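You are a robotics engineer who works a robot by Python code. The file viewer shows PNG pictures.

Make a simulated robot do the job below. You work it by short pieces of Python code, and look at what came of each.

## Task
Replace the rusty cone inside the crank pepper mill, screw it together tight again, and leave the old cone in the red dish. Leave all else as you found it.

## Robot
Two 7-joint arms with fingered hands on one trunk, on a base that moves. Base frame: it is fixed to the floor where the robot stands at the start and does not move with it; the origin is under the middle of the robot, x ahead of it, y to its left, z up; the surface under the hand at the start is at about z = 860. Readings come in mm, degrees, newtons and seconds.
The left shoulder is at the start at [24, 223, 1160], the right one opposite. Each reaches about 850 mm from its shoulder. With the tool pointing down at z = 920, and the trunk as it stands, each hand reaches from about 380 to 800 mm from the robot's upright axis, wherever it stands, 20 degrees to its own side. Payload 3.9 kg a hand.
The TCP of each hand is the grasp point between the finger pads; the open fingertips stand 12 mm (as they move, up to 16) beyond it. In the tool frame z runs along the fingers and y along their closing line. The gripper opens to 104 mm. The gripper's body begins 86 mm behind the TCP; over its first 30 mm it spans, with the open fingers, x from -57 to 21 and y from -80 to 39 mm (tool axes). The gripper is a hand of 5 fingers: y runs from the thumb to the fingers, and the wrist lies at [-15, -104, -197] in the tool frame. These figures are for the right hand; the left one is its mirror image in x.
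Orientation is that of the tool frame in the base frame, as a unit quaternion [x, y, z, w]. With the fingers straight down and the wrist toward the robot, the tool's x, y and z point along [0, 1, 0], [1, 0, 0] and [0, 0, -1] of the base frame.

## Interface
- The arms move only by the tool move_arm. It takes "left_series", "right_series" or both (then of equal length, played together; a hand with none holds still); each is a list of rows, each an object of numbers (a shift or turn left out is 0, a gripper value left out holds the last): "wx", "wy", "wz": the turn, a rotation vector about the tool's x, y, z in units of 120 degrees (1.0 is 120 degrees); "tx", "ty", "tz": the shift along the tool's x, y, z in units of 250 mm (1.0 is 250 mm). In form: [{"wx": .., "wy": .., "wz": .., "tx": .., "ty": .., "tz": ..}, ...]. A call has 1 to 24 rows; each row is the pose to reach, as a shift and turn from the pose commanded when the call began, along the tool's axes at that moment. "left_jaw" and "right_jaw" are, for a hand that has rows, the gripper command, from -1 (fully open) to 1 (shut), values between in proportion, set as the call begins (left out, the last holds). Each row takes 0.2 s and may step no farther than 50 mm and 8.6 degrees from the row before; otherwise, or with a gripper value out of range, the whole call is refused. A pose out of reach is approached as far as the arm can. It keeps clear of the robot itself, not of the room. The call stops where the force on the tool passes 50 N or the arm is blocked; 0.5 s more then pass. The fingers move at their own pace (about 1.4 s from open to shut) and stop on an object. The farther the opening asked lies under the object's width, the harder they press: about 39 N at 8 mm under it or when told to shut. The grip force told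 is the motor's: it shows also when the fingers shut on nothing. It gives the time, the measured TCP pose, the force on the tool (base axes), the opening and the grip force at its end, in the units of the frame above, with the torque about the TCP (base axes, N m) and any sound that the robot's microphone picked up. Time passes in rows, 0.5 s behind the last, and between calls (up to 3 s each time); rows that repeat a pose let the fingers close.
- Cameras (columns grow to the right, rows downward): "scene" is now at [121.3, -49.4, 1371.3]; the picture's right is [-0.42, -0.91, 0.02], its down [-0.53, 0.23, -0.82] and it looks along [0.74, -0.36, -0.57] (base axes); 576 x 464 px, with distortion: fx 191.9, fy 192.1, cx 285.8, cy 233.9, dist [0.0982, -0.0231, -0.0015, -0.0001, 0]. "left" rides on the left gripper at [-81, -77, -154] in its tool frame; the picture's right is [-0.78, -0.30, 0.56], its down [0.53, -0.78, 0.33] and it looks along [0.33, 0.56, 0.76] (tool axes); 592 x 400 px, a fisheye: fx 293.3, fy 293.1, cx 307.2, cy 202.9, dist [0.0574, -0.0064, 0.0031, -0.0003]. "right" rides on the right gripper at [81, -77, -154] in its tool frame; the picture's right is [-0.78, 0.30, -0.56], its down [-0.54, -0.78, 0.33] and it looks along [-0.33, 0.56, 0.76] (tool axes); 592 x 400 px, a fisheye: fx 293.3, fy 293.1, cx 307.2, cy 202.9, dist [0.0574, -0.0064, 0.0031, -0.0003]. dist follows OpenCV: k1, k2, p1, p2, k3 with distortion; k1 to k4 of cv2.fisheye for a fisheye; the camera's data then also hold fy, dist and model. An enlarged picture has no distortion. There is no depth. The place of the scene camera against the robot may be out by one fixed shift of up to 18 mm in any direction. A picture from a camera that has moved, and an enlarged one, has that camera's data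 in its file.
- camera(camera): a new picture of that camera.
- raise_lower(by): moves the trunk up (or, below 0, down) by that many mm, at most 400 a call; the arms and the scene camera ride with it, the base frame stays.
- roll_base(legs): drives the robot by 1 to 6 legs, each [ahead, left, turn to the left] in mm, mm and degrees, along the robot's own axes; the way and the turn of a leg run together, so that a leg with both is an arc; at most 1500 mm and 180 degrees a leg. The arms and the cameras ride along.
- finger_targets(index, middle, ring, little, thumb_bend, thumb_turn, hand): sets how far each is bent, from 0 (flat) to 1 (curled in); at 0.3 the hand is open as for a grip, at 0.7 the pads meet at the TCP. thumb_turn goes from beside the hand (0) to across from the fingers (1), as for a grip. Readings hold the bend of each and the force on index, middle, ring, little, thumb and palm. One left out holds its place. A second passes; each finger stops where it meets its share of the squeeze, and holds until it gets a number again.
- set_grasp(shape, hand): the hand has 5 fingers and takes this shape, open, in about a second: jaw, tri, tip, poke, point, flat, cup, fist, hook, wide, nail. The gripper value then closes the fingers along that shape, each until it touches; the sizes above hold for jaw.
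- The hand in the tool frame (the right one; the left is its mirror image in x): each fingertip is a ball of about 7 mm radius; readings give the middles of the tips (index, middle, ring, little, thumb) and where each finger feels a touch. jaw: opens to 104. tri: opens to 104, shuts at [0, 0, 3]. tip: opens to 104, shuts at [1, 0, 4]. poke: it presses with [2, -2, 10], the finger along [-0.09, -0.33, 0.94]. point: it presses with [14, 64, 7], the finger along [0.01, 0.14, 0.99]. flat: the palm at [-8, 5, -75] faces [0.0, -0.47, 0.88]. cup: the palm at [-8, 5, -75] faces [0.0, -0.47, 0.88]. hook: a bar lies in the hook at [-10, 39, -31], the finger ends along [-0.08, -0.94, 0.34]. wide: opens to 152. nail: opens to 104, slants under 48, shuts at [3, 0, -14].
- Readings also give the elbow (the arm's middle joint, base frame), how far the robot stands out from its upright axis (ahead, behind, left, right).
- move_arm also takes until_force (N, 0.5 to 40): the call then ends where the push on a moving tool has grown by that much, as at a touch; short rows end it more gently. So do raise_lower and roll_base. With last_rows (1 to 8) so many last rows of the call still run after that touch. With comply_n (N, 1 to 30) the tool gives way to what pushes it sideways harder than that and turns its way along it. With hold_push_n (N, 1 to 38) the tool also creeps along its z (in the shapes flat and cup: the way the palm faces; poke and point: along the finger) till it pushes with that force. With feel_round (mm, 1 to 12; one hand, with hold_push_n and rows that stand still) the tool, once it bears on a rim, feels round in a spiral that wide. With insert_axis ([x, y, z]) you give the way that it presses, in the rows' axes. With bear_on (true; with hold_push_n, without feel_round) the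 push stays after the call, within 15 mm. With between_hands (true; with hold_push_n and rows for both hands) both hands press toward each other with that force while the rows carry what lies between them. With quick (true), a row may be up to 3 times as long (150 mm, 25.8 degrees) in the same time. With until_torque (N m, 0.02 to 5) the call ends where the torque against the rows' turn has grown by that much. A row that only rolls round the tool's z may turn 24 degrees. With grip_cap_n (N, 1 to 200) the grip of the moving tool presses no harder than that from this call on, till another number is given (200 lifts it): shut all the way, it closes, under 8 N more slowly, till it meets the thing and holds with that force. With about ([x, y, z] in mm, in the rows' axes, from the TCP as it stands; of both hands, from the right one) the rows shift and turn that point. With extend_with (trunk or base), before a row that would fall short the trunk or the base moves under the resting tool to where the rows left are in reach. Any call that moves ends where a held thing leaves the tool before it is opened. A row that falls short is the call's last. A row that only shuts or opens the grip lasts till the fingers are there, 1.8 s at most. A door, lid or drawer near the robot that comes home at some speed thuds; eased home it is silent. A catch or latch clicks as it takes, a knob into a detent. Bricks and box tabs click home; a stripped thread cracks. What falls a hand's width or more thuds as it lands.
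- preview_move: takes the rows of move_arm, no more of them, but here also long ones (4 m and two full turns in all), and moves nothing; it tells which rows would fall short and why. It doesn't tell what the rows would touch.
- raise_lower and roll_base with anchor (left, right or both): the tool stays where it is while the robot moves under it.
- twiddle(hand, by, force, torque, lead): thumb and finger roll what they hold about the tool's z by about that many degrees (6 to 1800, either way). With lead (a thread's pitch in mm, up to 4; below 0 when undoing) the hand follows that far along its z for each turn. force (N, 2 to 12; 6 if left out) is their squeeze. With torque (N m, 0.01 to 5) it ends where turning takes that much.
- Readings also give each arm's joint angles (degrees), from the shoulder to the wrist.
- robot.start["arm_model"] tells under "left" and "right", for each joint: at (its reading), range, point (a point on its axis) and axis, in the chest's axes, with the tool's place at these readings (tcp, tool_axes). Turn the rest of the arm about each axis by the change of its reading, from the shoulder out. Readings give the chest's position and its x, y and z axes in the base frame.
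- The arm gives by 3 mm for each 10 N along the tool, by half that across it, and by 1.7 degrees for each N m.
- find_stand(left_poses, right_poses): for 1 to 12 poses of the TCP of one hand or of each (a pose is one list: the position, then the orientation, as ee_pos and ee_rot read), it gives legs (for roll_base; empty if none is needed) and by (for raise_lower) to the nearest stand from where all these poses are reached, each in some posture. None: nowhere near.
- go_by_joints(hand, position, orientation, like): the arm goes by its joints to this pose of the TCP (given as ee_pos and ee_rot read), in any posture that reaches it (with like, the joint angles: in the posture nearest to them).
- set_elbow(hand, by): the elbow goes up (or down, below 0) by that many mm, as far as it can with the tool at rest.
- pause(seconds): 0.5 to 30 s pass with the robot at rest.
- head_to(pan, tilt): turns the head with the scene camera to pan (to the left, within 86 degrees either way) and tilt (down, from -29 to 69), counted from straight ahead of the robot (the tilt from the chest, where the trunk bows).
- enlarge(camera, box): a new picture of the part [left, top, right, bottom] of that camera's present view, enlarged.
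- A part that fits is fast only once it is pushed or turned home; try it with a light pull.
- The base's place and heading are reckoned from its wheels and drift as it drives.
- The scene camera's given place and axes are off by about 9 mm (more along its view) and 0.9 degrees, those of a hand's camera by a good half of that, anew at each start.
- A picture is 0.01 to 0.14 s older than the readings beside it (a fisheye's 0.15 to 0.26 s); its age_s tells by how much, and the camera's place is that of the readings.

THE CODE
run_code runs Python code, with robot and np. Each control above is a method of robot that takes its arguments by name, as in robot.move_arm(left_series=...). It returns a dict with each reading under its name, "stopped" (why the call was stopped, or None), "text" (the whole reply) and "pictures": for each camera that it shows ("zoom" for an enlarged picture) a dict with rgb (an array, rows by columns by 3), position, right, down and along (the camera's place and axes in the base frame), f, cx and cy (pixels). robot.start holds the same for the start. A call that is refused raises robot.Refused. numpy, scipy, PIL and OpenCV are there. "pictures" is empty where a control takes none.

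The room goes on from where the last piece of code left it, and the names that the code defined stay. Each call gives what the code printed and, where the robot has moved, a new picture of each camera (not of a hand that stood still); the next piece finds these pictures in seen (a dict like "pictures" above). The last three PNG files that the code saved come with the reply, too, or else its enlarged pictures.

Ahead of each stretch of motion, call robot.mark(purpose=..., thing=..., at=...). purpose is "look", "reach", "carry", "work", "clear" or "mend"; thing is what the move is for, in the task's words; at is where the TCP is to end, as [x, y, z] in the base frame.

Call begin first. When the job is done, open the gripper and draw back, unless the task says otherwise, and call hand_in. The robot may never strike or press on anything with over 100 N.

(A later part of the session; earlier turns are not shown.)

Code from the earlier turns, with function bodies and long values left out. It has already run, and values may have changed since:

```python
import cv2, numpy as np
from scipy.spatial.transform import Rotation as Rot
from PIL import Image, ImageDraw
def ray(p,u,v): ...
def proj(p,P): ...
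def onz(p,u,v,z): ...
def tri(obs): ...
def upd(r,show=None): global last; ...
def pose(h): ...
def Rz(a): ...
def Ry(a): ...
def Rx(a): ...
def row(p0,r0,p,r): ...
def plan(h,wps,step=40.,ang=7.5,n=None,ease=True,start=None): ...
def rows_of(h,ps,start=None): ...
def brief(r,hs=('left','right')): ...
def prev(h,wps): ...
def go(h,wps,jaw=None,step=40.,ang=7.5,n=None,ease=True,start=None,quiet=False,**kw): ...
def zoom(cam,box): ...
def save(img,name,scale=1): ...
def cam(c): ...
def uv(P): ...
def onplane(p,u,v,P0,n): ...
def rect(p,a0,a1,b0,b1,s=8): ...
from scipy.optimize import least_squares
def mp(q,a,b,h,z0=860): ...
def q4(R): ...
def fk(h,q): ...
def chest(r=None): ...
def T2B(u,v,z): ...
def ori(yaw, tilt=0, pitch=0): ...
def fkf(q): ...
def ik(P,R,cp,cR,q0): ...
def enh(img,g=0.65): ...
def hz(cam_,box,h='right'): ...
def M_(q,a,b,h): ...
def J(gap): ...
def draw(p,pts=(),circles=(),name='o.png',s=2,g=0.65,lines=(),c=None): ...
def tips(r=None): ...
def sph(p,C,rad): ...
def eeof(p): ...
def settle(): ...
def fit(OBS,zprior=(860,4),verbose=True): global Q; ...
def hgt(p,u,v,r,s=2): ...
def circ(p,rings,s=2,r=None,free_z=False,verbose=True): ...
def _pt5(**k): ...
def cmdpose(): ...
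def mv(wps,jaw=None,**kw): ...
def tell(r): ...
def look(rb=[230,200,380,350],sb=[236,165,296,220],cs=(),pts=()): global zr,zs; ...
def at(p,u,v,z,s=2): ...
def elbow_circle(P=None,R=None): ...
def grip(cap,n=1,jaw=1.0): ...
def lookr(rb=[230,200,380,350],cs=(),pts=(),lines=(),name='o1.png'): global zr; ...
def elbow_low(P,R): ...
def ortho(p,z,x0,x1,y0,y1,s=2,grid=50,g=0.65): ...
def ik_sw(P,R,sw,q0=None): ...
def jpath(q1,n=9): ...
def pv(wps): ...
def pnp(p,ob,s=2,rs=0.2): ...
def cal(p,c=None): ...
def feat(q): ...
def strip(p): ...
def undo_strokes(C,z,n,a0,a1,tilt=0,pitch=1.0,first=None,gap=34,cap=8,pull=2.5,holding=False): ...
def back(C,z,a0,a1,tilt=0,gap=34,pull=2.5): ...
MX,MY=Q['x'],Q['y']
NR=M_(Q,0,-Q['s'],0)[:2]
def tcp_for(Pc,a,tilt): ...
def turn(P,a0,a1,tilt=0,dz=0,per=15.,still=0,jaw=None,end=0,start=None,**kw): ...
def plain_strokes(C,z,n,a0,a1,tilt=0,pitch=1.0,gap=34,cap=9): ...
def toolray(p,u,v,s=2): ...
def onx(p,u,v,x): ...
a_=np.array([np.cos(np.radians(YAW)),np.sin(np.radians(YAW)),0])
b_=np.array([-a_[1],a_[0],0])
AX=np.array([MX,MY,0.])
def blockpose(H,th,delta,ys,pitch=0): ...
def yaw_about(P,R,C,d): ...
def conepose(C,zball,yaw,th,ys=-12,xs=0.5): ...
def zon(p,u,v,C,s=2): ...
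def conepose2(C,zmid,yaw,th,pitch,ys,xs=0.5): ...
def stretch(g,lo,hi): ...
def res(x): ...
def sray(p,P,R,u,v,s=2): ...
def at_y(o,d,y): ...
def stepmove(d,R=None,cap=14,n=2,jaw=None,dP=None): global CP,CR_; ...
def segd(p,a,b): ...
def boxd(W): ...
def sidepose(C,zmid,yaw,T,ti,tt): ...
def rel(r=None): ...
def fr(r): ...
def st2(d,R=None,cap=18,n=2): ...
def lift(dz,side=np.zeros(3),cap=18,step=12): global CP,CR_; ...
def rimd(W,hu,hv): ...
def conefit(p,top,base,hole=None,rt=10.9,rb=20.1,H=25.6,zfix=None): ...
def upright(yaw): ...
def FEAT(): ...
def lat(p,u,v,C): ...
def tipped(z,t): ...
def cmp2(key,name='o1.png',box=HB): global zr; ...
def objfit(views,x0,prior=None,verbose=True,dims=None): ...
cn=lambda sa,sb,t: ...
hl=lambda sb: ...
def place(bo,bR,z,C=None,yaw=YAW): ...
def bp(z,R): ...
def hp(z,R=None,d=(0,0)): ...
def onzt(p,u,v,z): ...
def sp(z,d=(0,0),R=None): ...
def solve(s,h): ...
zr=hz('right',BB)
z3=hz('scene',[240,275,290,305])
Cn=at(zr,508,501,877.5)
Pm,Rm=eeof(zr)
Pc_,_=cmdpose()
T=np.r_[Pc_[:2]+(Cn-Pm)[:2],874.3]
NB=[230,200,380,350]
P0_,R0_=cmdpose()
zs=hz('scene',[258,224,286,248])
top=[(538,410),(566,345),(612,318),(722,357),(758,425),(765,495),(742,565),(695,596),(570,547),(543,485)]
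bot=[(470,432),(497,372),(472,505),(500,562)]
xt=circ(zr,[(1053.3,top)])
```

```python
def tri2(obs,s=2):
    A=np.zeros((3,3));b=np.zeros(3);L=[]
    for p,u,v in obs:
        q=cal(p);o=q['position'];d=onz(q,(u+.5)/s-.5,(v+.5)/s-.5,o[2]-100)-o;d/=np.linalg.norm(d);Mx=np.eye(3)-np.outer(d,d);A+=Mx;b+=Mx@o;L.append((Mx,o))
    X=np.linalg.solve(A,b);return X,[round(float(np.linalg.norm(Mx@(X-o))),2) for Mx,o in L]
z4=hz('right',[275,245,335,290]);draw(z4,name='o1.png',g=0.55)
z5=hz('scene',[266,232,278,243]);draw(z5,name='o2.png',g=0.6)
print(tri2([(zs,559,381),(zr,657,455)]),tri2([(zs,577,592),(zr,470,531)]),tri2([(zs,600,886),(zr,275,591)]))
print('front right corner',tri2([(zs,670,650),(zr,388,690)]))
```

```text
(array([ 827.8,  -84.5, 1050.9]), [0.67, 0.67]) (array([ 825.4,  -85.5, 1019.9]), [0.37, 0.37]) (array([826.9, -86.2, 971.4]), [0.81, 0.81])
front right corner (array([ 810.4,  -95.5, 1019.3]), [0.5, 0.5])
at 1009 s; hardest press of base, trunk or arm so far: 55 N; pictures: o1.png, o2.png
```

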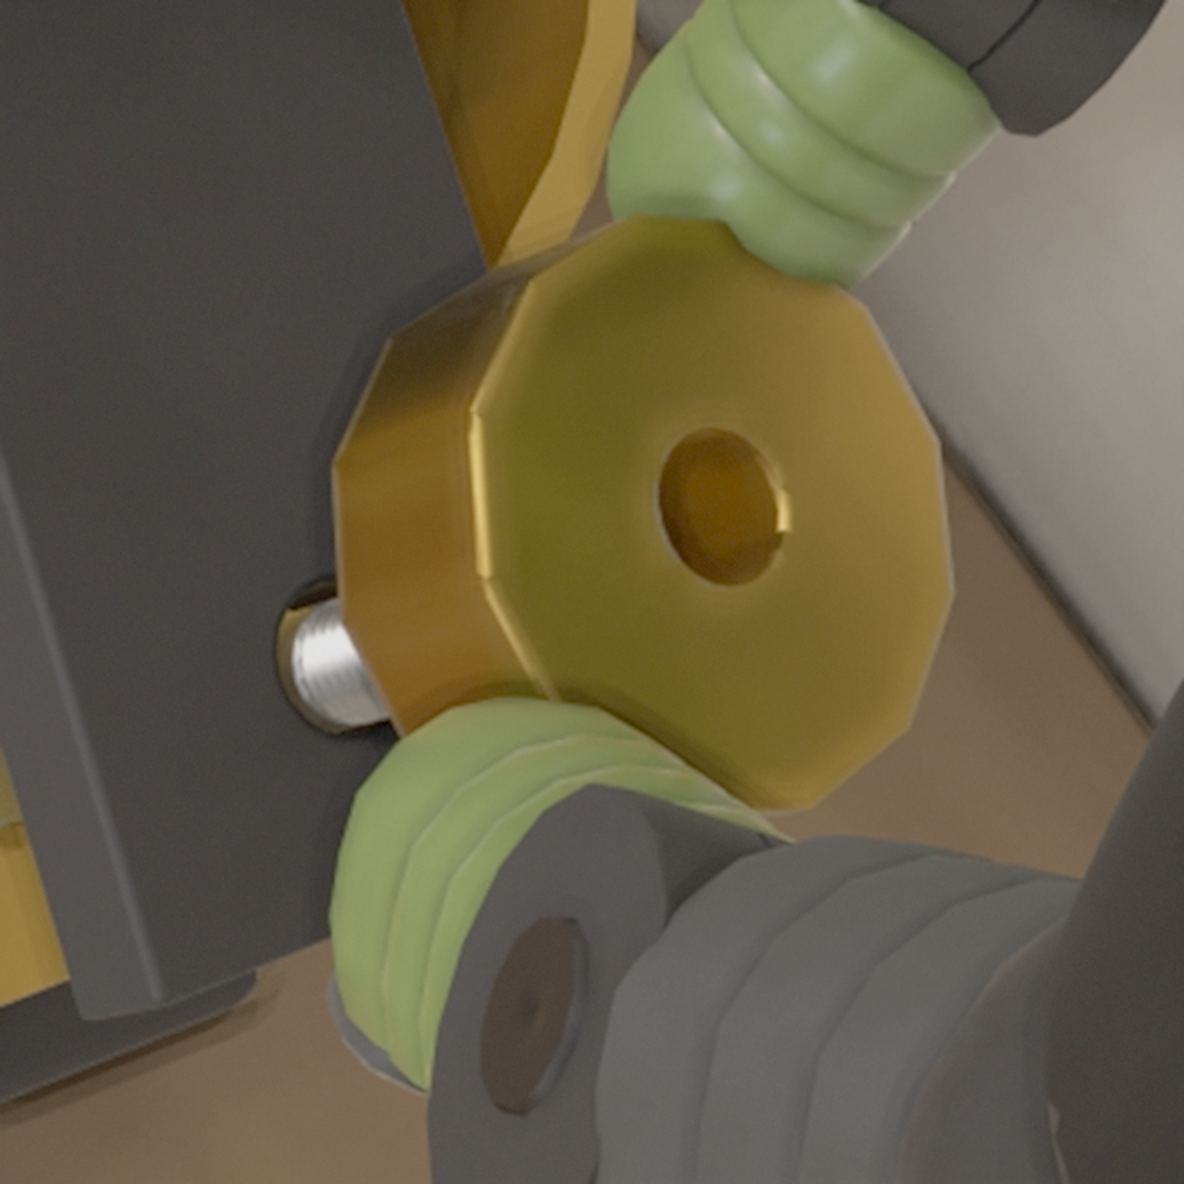

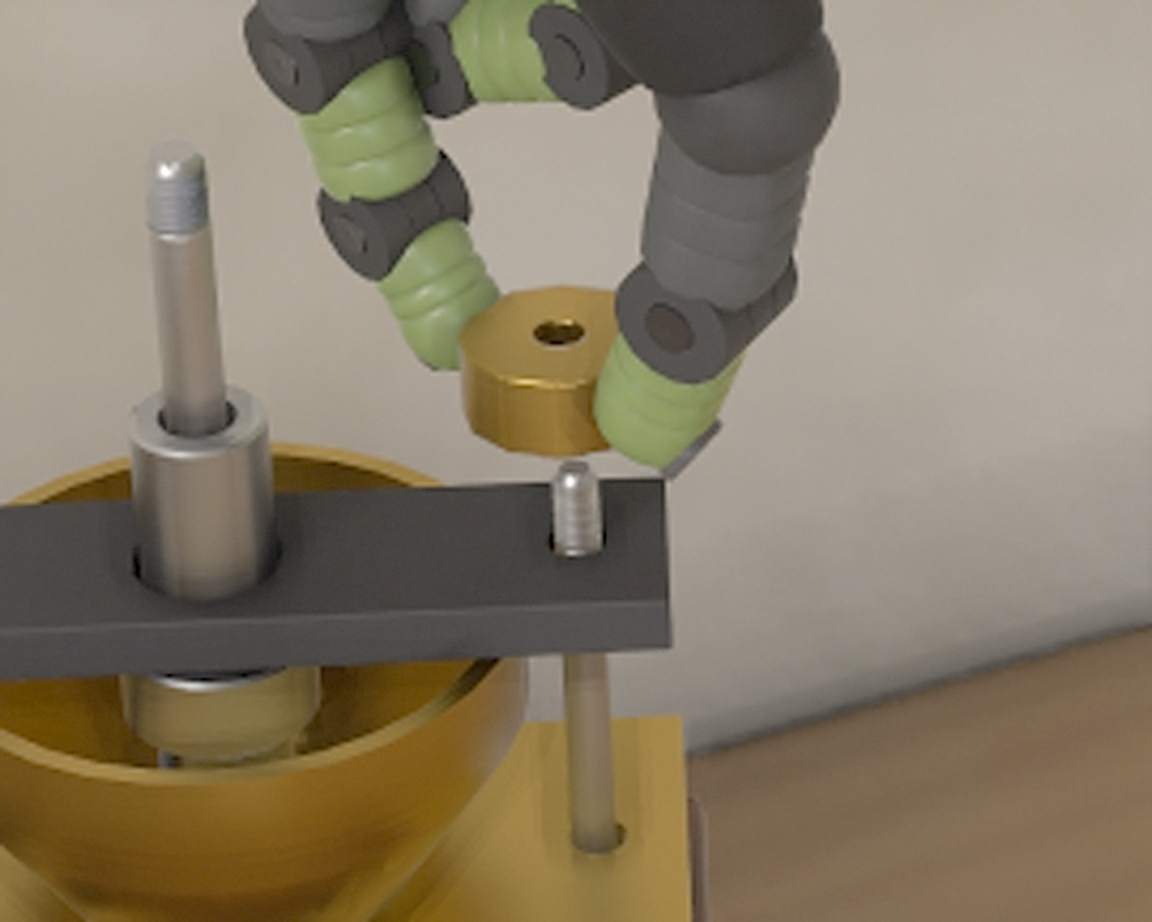

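```python
def nutfit(p,top,bot,hole,ps=None,sh=None,x0=None):
    """top/bot: {k:(u,v)} vertex k counted anticlockwise from above"""
    P,R=eeof(p)
    def model(x):
        Ro=Rot.from_rotvec(np.radians([x[3],x[4],0]))*Rz(x[5]);r,h=x[6],x[7]
        vt=lambda k,z:[r*np.cos(np.radians(30*k)),r*np.sin(np.radians(30*k)),z]
        return x[:3]+Ro.apply([vt(k,-0.3) for k in top]+[vt(k,-h) for k in bot]+[[0,0,0]]),Ro
    ob=np.array(list(top.values())+list(bot.values())+[hole],float)
    def res(x):
        W,_=model(x);o=[(((proj(cal(p),W)+.5)*2-.5)-ob).ravel()/2.5,[(x[6]-13.0)/0.3,(x[7]-14.5)/2]]
        if ps is not None: o.append((((proj(cal(ps),x[:3][None])+.5)*2-.5)-np.array(sh)).ravel()/np.array([8,3]))
        return np.concatenate(o)
    best=min((least_squares(res,np.r_[P+[0,0,2],0,0,a,13,14.5],loss='soft_l1') for a in range(0,360,60)),key=lambda f:f.cost)
    x=best.x;W,Ro=model(x);print('top',np.round(x[:3],2).tolist(),'tilt',np.round(x[3:5],1).tolist(),'spin',round(x[5],1),'r,h',np.round(x[6:],2).tolist(),'bottom',np.round(x[:3]+Ro.apply([0,0,-x[7]]),2).tolist(),'cost',round(best.cost,1))
    return x,Ro
x,Ro=nutfit(z4,{0:(475,410),1:(483,575),2:(552,697),4:(808,808),5:(908,727),6:(953,590),7:(940,443),8:(864,300),10:(632,216),11:(528,283)},{11:(388,340),0:(334,466),1:(342,620),2:(400,735)},(723,506),z5,(559,331))
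print(tri2([(z5,559,331),(z4,723,506)]),tri2([(z5,578,541),(z4,342,657)]))
print(cmdpose()[0],eeof(z4)[0])
```

```text
top [827.5, -83.68, 1051.24] tilt [-0.1, 0.9] spin 140.6 r,h [13.0, 11.7] bottom [827.33, -83.7, 1039.54] cost 33.0
(array([ 827.6,  -84.5, 1051. ]), [0.7, 0.7]) (array([ 826.3,  -85.5, 1019.4]), [0.56, 0.56])
[ 824.9  -85.8 1049.4] [ 825.5  -83.3 1050.8]
at 1009 s; hardest press of base, trunk or arm so far: 55 N; pictures: scene
```

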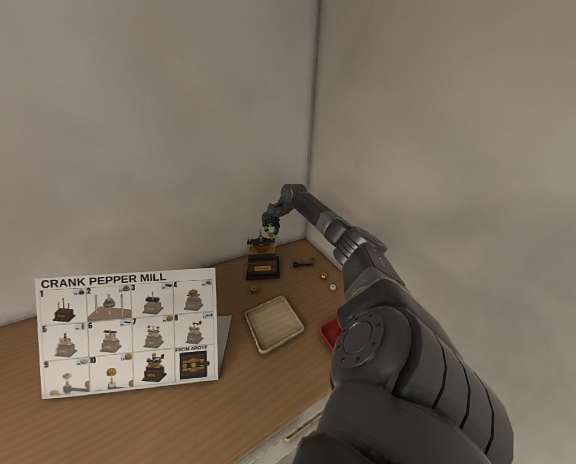

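```python
P0_,R0_=cmdpose();T1=P0_+[-1.1,-1.15,0]
robot.mark(purpose='carry',thing='right thumb nut',at=[float(T1[0]),float(T1[1]),1039.5])
r=mv([(T1+[0,0,-1.5],R0_),(np.r_[T1[:2],1036.5],R0_)],step=1.5,grip_cap_n=8,until_force=2.5)
print(cmdpose()[0])
cmp2('nutR_off','o1.png',NB)
z5=hz('scene',[266,232,278,243]);draw(z5,name='o2.png',g=0.6)
```

```text
t 1012.1 stopped: stopped in row 11 (right hand): the force on the tool changed by as much as was asked; the commanded pose now lies on the row's line, as far along as the tool got
right pos [824.2, -86.5, 1037.5] y [0.768, 0.641, -0.001] z [0.001, -0.003, -1.0] F [1.1, 1.2, -0.6] T [-0.01, 0.0, -0.01] gap 23.2 grip 7.6 ff [6.7, 0.0, 0.0, 0.1, 5.7, 0.1]
   joints [32.9, 69.8, -10.4, 59.0, 73.4, -65.2, -17.8] elbow [470.2, -270.4, 1188.9]
   settled [ 824.2  -86.6 1038.7] elbow uv [ 371. -396. 1189.] tips [0.7, 18.6, 3.7] [-1.0, -16.9, 3.1]
    ["right joints allow a turn about the tool's z of: [120.0, -30.0]", 'hardest press of base, trunk or arm so far: 55 N', 'stops so far: 1', "stopped in row 11 (right hand): the force on the tool changed by as much as was asked; the commanded pose now lies on the row's line, as far along as the tool got"]
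[ 823.8  -86.4 1037.5]
at 1012 s; hardest press of base, trunk or arm so far: 55 N; pictures: scene, right, o1.png, o2.png
```

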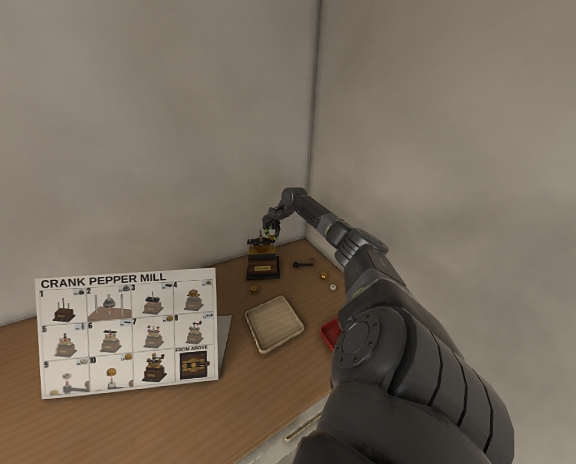

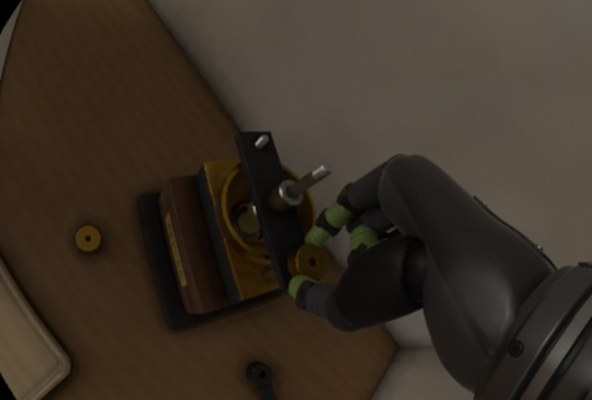

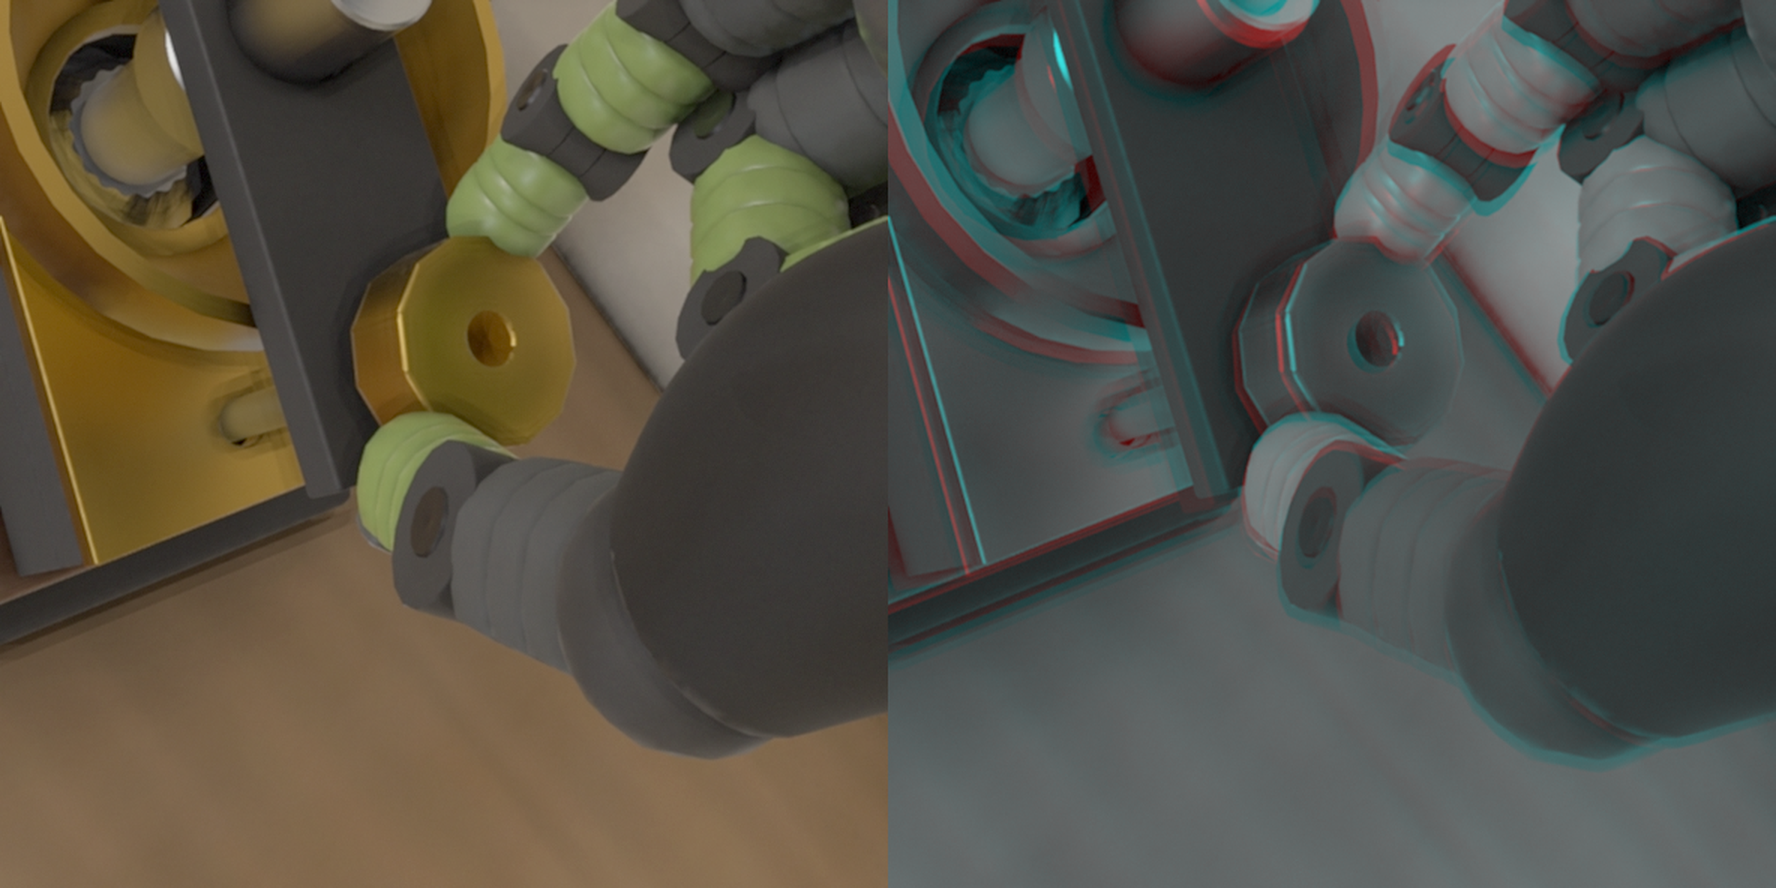

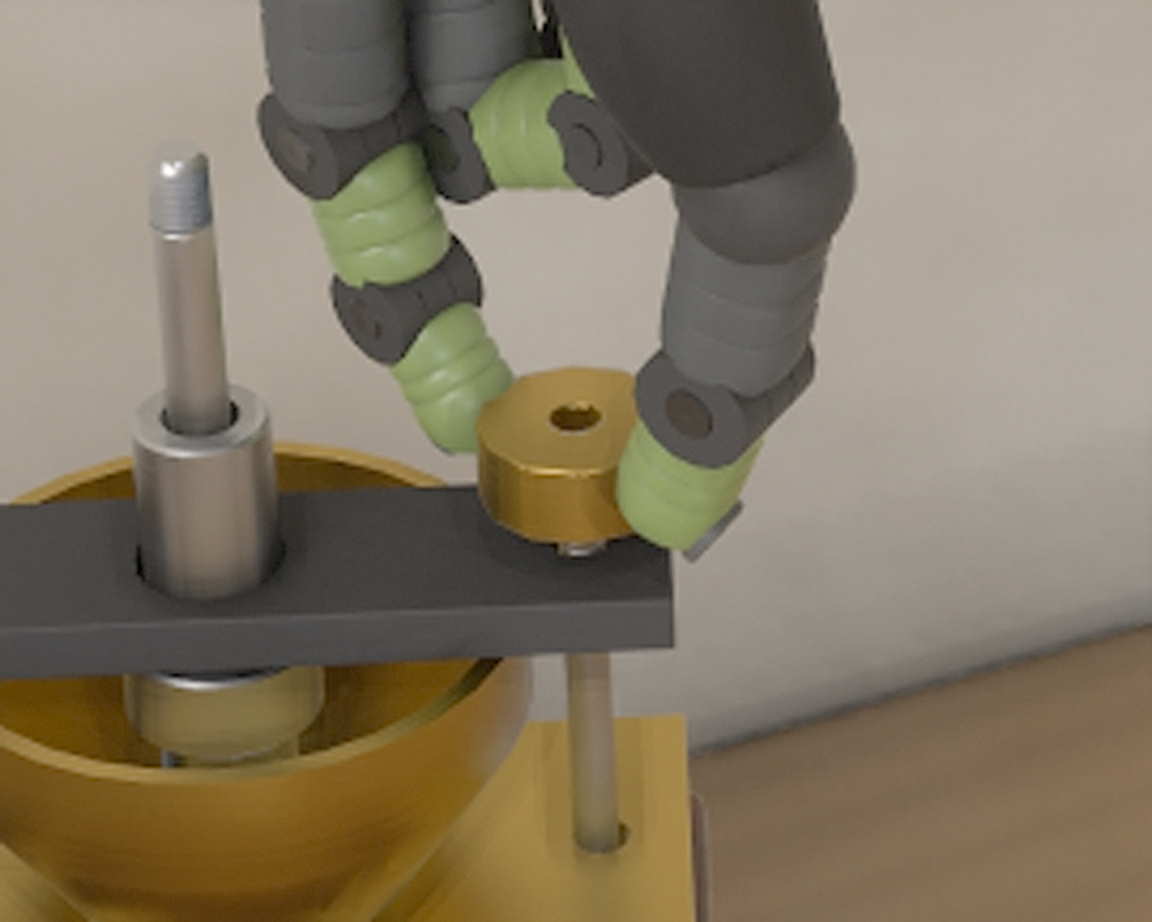

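```python
print(zon(z5,576,415,NR))
robot.mark(purpose='work',thing='right thumb nut',at=[825,-85.6,1033.3])
CR=[825.0,-85.6]
P0_,R0_=cmdpose();st=(P0_,R0_)
ps=[(np.r_[P0_[:2]+(np.array(CR)-P0_[:2])*min(1,i/2),1037.5-1.8*min(1,i/2)],ori(40-85*i/7)) for i in range(1,8)]
r=upd(robot.move_arm(right_series=rows_of('right',ps,st),grip_cap_n=8,until_torque=0.15));tell(r)
z5=hz('scene',[266,232,278,243]);draw(z5,name='o2.png',g=0.6);lookr(NB)
```

```text
(np.float64(1039.3), np.float64(5.9))
t 1014.0 stopped: None
right pos [826.0, -87.1, 1036.5] y [0.703, -0.711, -0.002] z [-0.004, -0.002, -1.0] F [2.8, 1.7, -0.4] T [-0.02, 0.0, 0.02] gap 24.9 grip 7.9 ff [7.4, 0.0, 0.0, 0.1, 5.7, 0.0]
   joints [50.0, 55.9, -22.5, 60.5, 17.5, -97.1, 74.2] elbow [489.4, -181.8, 1170.0]
   settled [ 824.2  -86.8 1038. ] tips [1.4, 17.7, 2.8] [1.3, -16.5, 1.9]
    ["right joints allow a turn about the tool's z of: [30.0, -120.0]", 'hardest press of base, trunk or arm so far: 55 N', 'stops so far: 1']
at 1014 s; hardest press of base, trunk or arm so far: 55 N; pictures: scene, right, o2.png, o1.png
```

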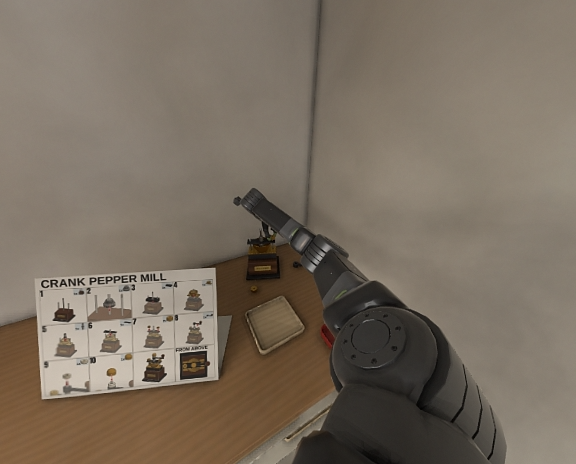

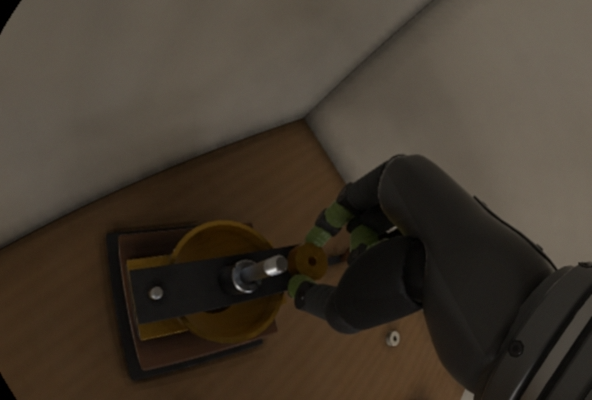

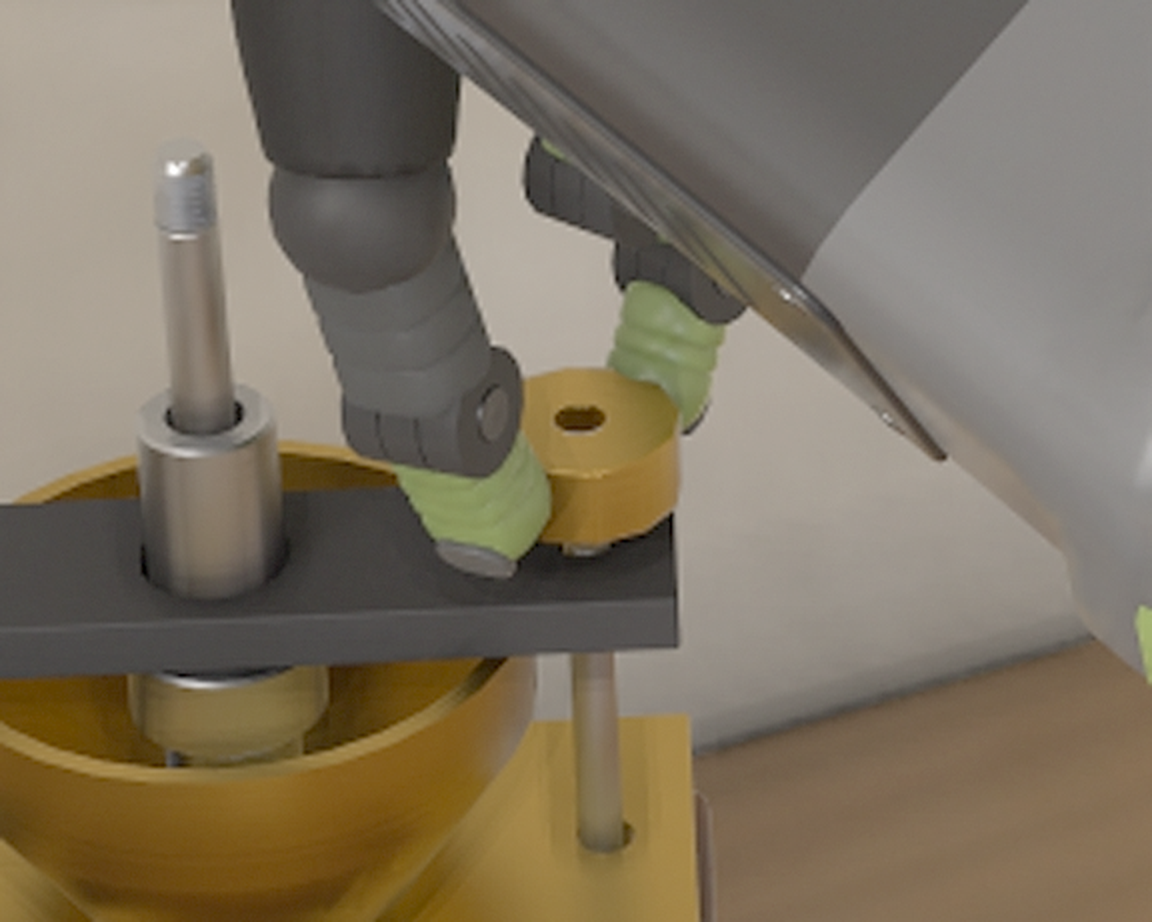

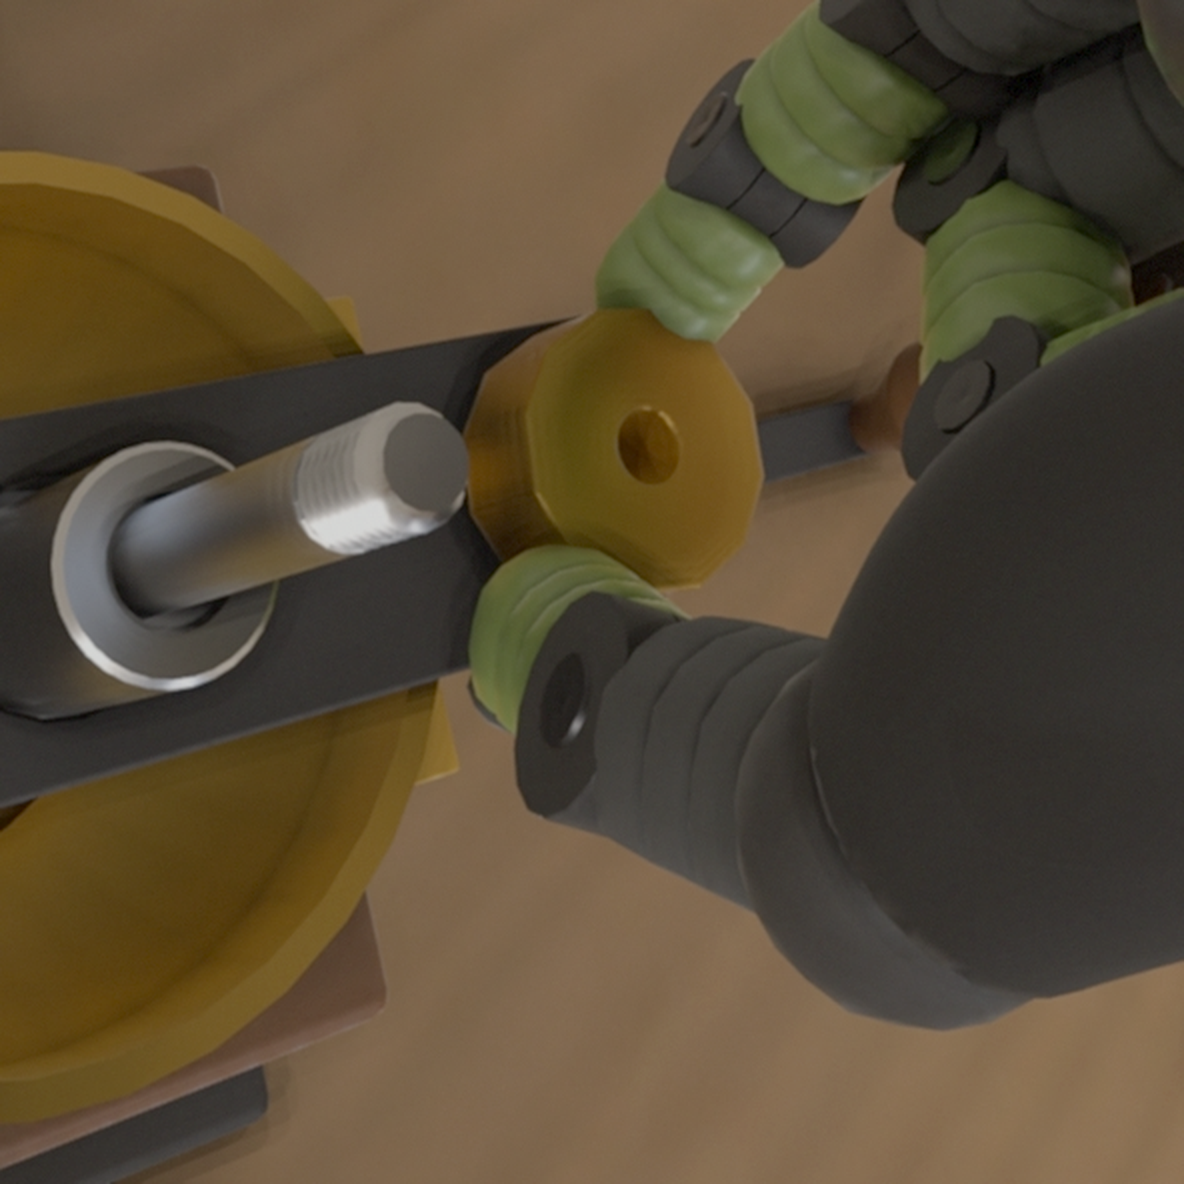

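```python
print('now rod',lat(z5,184,150,AX),'stud foot',lat(z5,604,835,NR),'nut z',zon(z5,580,418,NR),'bridge corner',zon(z5,676,598,np.r_[MX,MY]-14.8*a_[:2]-60*b_[:2]))
print('before rod',lat(zs,177,200,AX),'stud foot',lat(zs,597,885,NR))
print(z5['position'],zs['position'],np.round(z5['along'],4).tolist(),np.round(zs['along'],4).tolist(),z5['cx'],zs['cx'])
zb=hz('scene',[240,260,290,300]);draw(zb,name='o1.png',g=0.6)
a=enh(z3['rgb'],0.6);zc=hz('scene',[240,275,290,305]);b=enh(zc['rgb'],0.6)
Image.fromarray(np.dstack([a.mean(2),b.mean(2),b.mean(2)]).astype(np.uint8)).resize((1152,922),Image.LANCZOS).save('o2.png')
```

```text
now rod (-0.97, [0.03, 1.0, -0.0]) stud foot (-1.06, [0.1, 0.99, -0.0]) nut z (np.float64(1038.7), np.float64(5.1)) bridge corner (np.float64(1020.1), np.float64(0.1))
before rod (-1.0, [0.03, 1.0, -0.0]) stud foot (-0.96, [0.1, 1.0, -0.0])
[ 120.6  -20.  1494. ] [ 119.2  -21.5 1494.1] [0.832, -0.1573, -0.5321] [0.8325, -0.1565, -0.5315] 518.9 518.9
at 1014 s; hardest press of base, trunk or arm so far: 55 N; pictures: o1.png, o2.png
```

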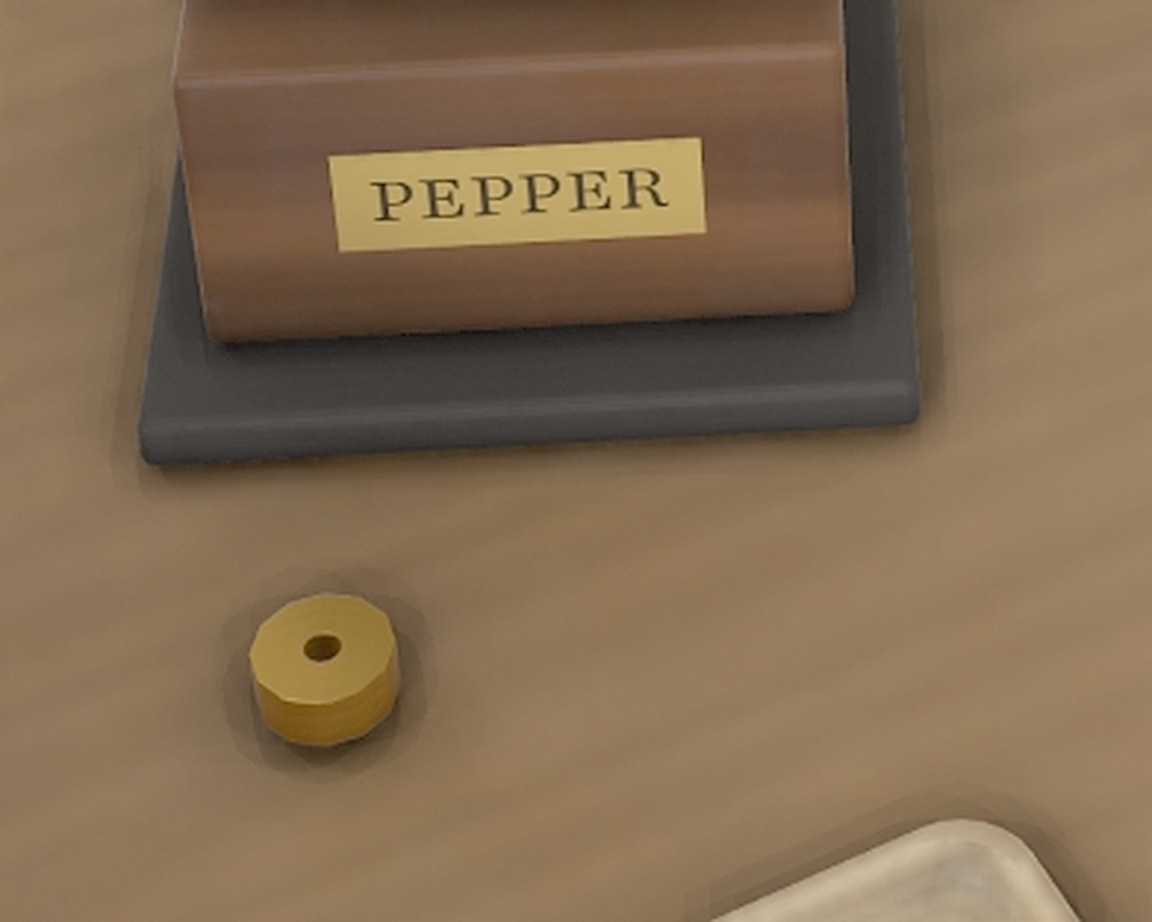

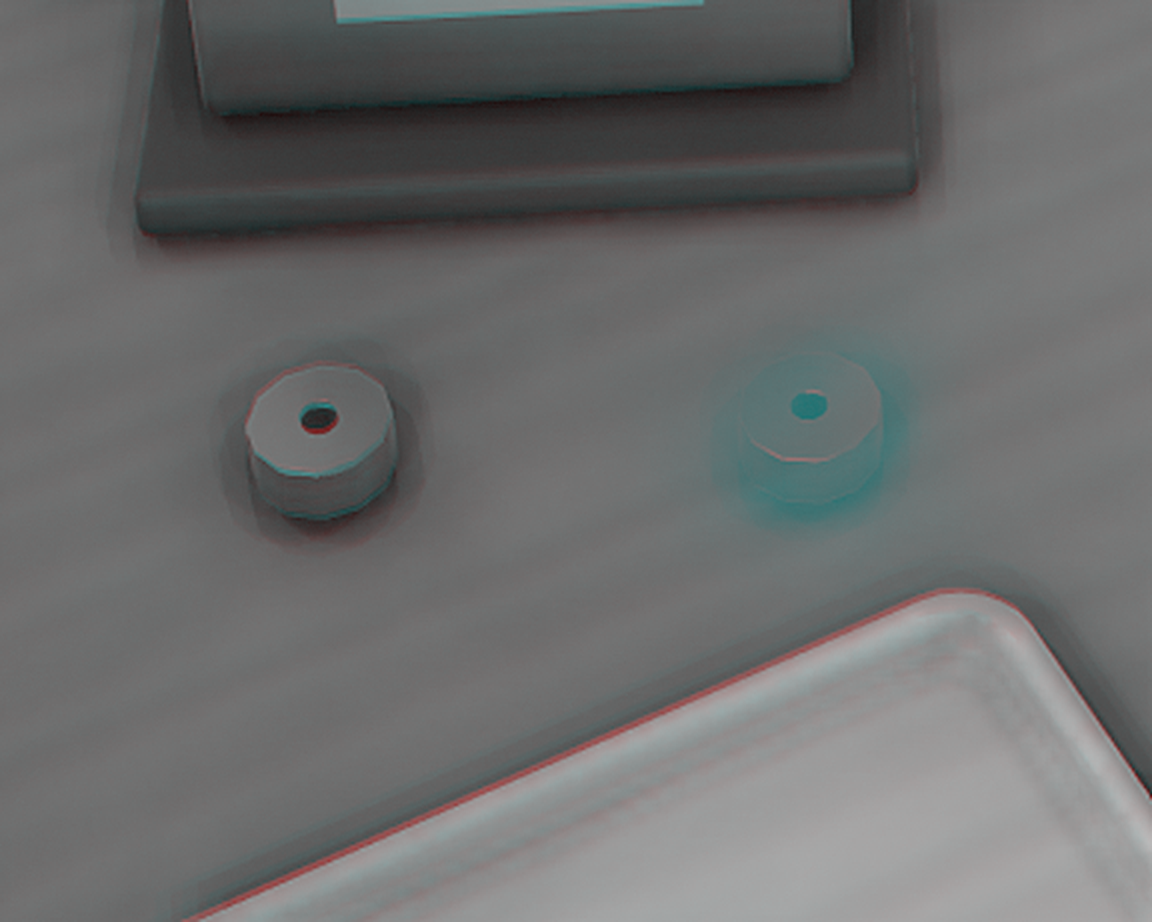

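```python
def tighten_strokes(C,z,n,a0,a1,tilt=0,pitch=1.0,gap=34,cap=9,tq=0.1,press=0.8,per=15.):
    """n strokes from a0 to a1; begins and ends open at a0; ends early, shut, where the torque grows"""
    st=cmdpose()
    for i in range(n):
        dz=pitch*(a1-a0)/360
        r,st=turn([*C,z],a0,a1,tilt,dz=dz-press,per=per,still=1,jaw=1.0,grip_cap_n=cap,start=st,until_torque=tq);z+=dz
        if r['stopped'] or np.linalg.norm(r['right_ft_force'])>10 or abs(r['right_wrist_torque'][2])>tq: print('CHECK',r['stopped']);return z,'check'
        r,st=turn([*C,z-press],a1,a0,tilt,dz=press,per=20,still=1,jaw=J(gap),start=st)
        if r['stopped']: return z,'stop'
    return z,'on'
zR=1037.0
r,st=turn([*CR,1035.7],-45,40,0,dz=zR-1035.7,per=20,still=1,jaw=J(34))
zR,s_=tighten_strokes(CR,zR,5,40,-45);print(zR,s_)
z5=hz('scene',[266,232,278,243]);draw(z5,name='o2.png',g=0.6);lookr(NB)
```

```text
t 1017.3 yaw 40.1 pos [825.0, -86.7, 1037.7] F [-0.3, -0.6, -0.5] T [0.0, 0.01, 0.02] gap 35.1 ff [0.1, 0.0, 0.0, 0.0, 0.0, 0.0] |  []
t 1020.0 yaw -45.3 pos [826.2, -85.6, 1036.8] F [3.1, 0.3, 1.3] T [0.01, 0.02, 0.05] gap 21.0 ff [9.6, 0.0, 0.1, 0.0, 7.6, 0.0] |  []
t 1022.5 yaw 40.2 pos [826.6, -85.6, 1037.3] F [-0.2, -0.1, 0.1] T [-0.01, 0.01, 0.03] gap 34.1 ff [0.0, 0.0, 0.0, 0.0, 0.1, 0.0] |  []
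t 1024.9 yaw -45.4 pos [826.3, -86.0, 1036.9] F [3.2, 1.0, 1.3] T [-0.01, -0.05, 0.04] gap 22.9 ff [9.2, 0.1, 0.0, 0.0, 6.9, 0.0] |  []
t 1027.5 yaw 40.2 pos [824.2, -85.5, 1036.4] F [0.0, 0.0, 0.4] T [0.02, 0.0, 0.02] gap 33.2 ff [0.0, 0.1, 0.0, 0.0, 0.0, 0.1] |  []
t 1030.1 yaw -45.3 pos [824.8, -85.5, 1036.3] F [3.3, 1.6, 1.1] T [0.01, -0.06, 0.04] gap 21.5 ff [9.9, 0.0, 0.1, 0.0, 7.7, 0.0] |  []
t 1033.0 yaw 40.4 pos [825.0, -85.1, 1036.3] F [-0.9, -0.2, 0.6] T [0.02, -0.04, 0.0] gap 32.7 ff [0.0, 0.0, 0.0, 0.0, 0.0, 0.0] |  []
t 1035.5 yaw -45.0 pos [825.3, -85.9, 1036.0] F [2.4, -0.1, -1.2] T [0.01, 0.01, 0.04] gap 20.4 ff [9.4, 0.0, 0.0, 0.1, 7.4, 0.0] |  []
t 1038.1 yaw 39.9 pos [825.6, -85.9, 1035.7] F [0.9, 0.7, 0.0] T [0.03, 0.01, -0.02] gap 36.3 ff [0.1, 0.0, 0.0, 0.0, 0.0, 0.0] |  []
t 1040.7 yaw -45.2 pos [824.6, -85.8, 1035.9] F [2.4, -0.7, 0.7] T [0.0, -0.04, 0.03] gap 22.2 ff [8.8, 0.0, 0.1, 0.0, 6.4, 0.0] |  []
t 1043.3 yaw 39.9 pos [824.2, -86.0, 1036.2] F [-0.2, -0.9, -0.6] T [-0.01, -0.02, -0.02] gap 32.2 ff [0.0, 0.0, 0.1, 0.1, 0.0, 0.0] |  []
1035.8194444444446 on
at 1043 s; hardest press of base, trunk or arm so far: 55 N; pictures: scene, right, o2.png, o1.png
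```

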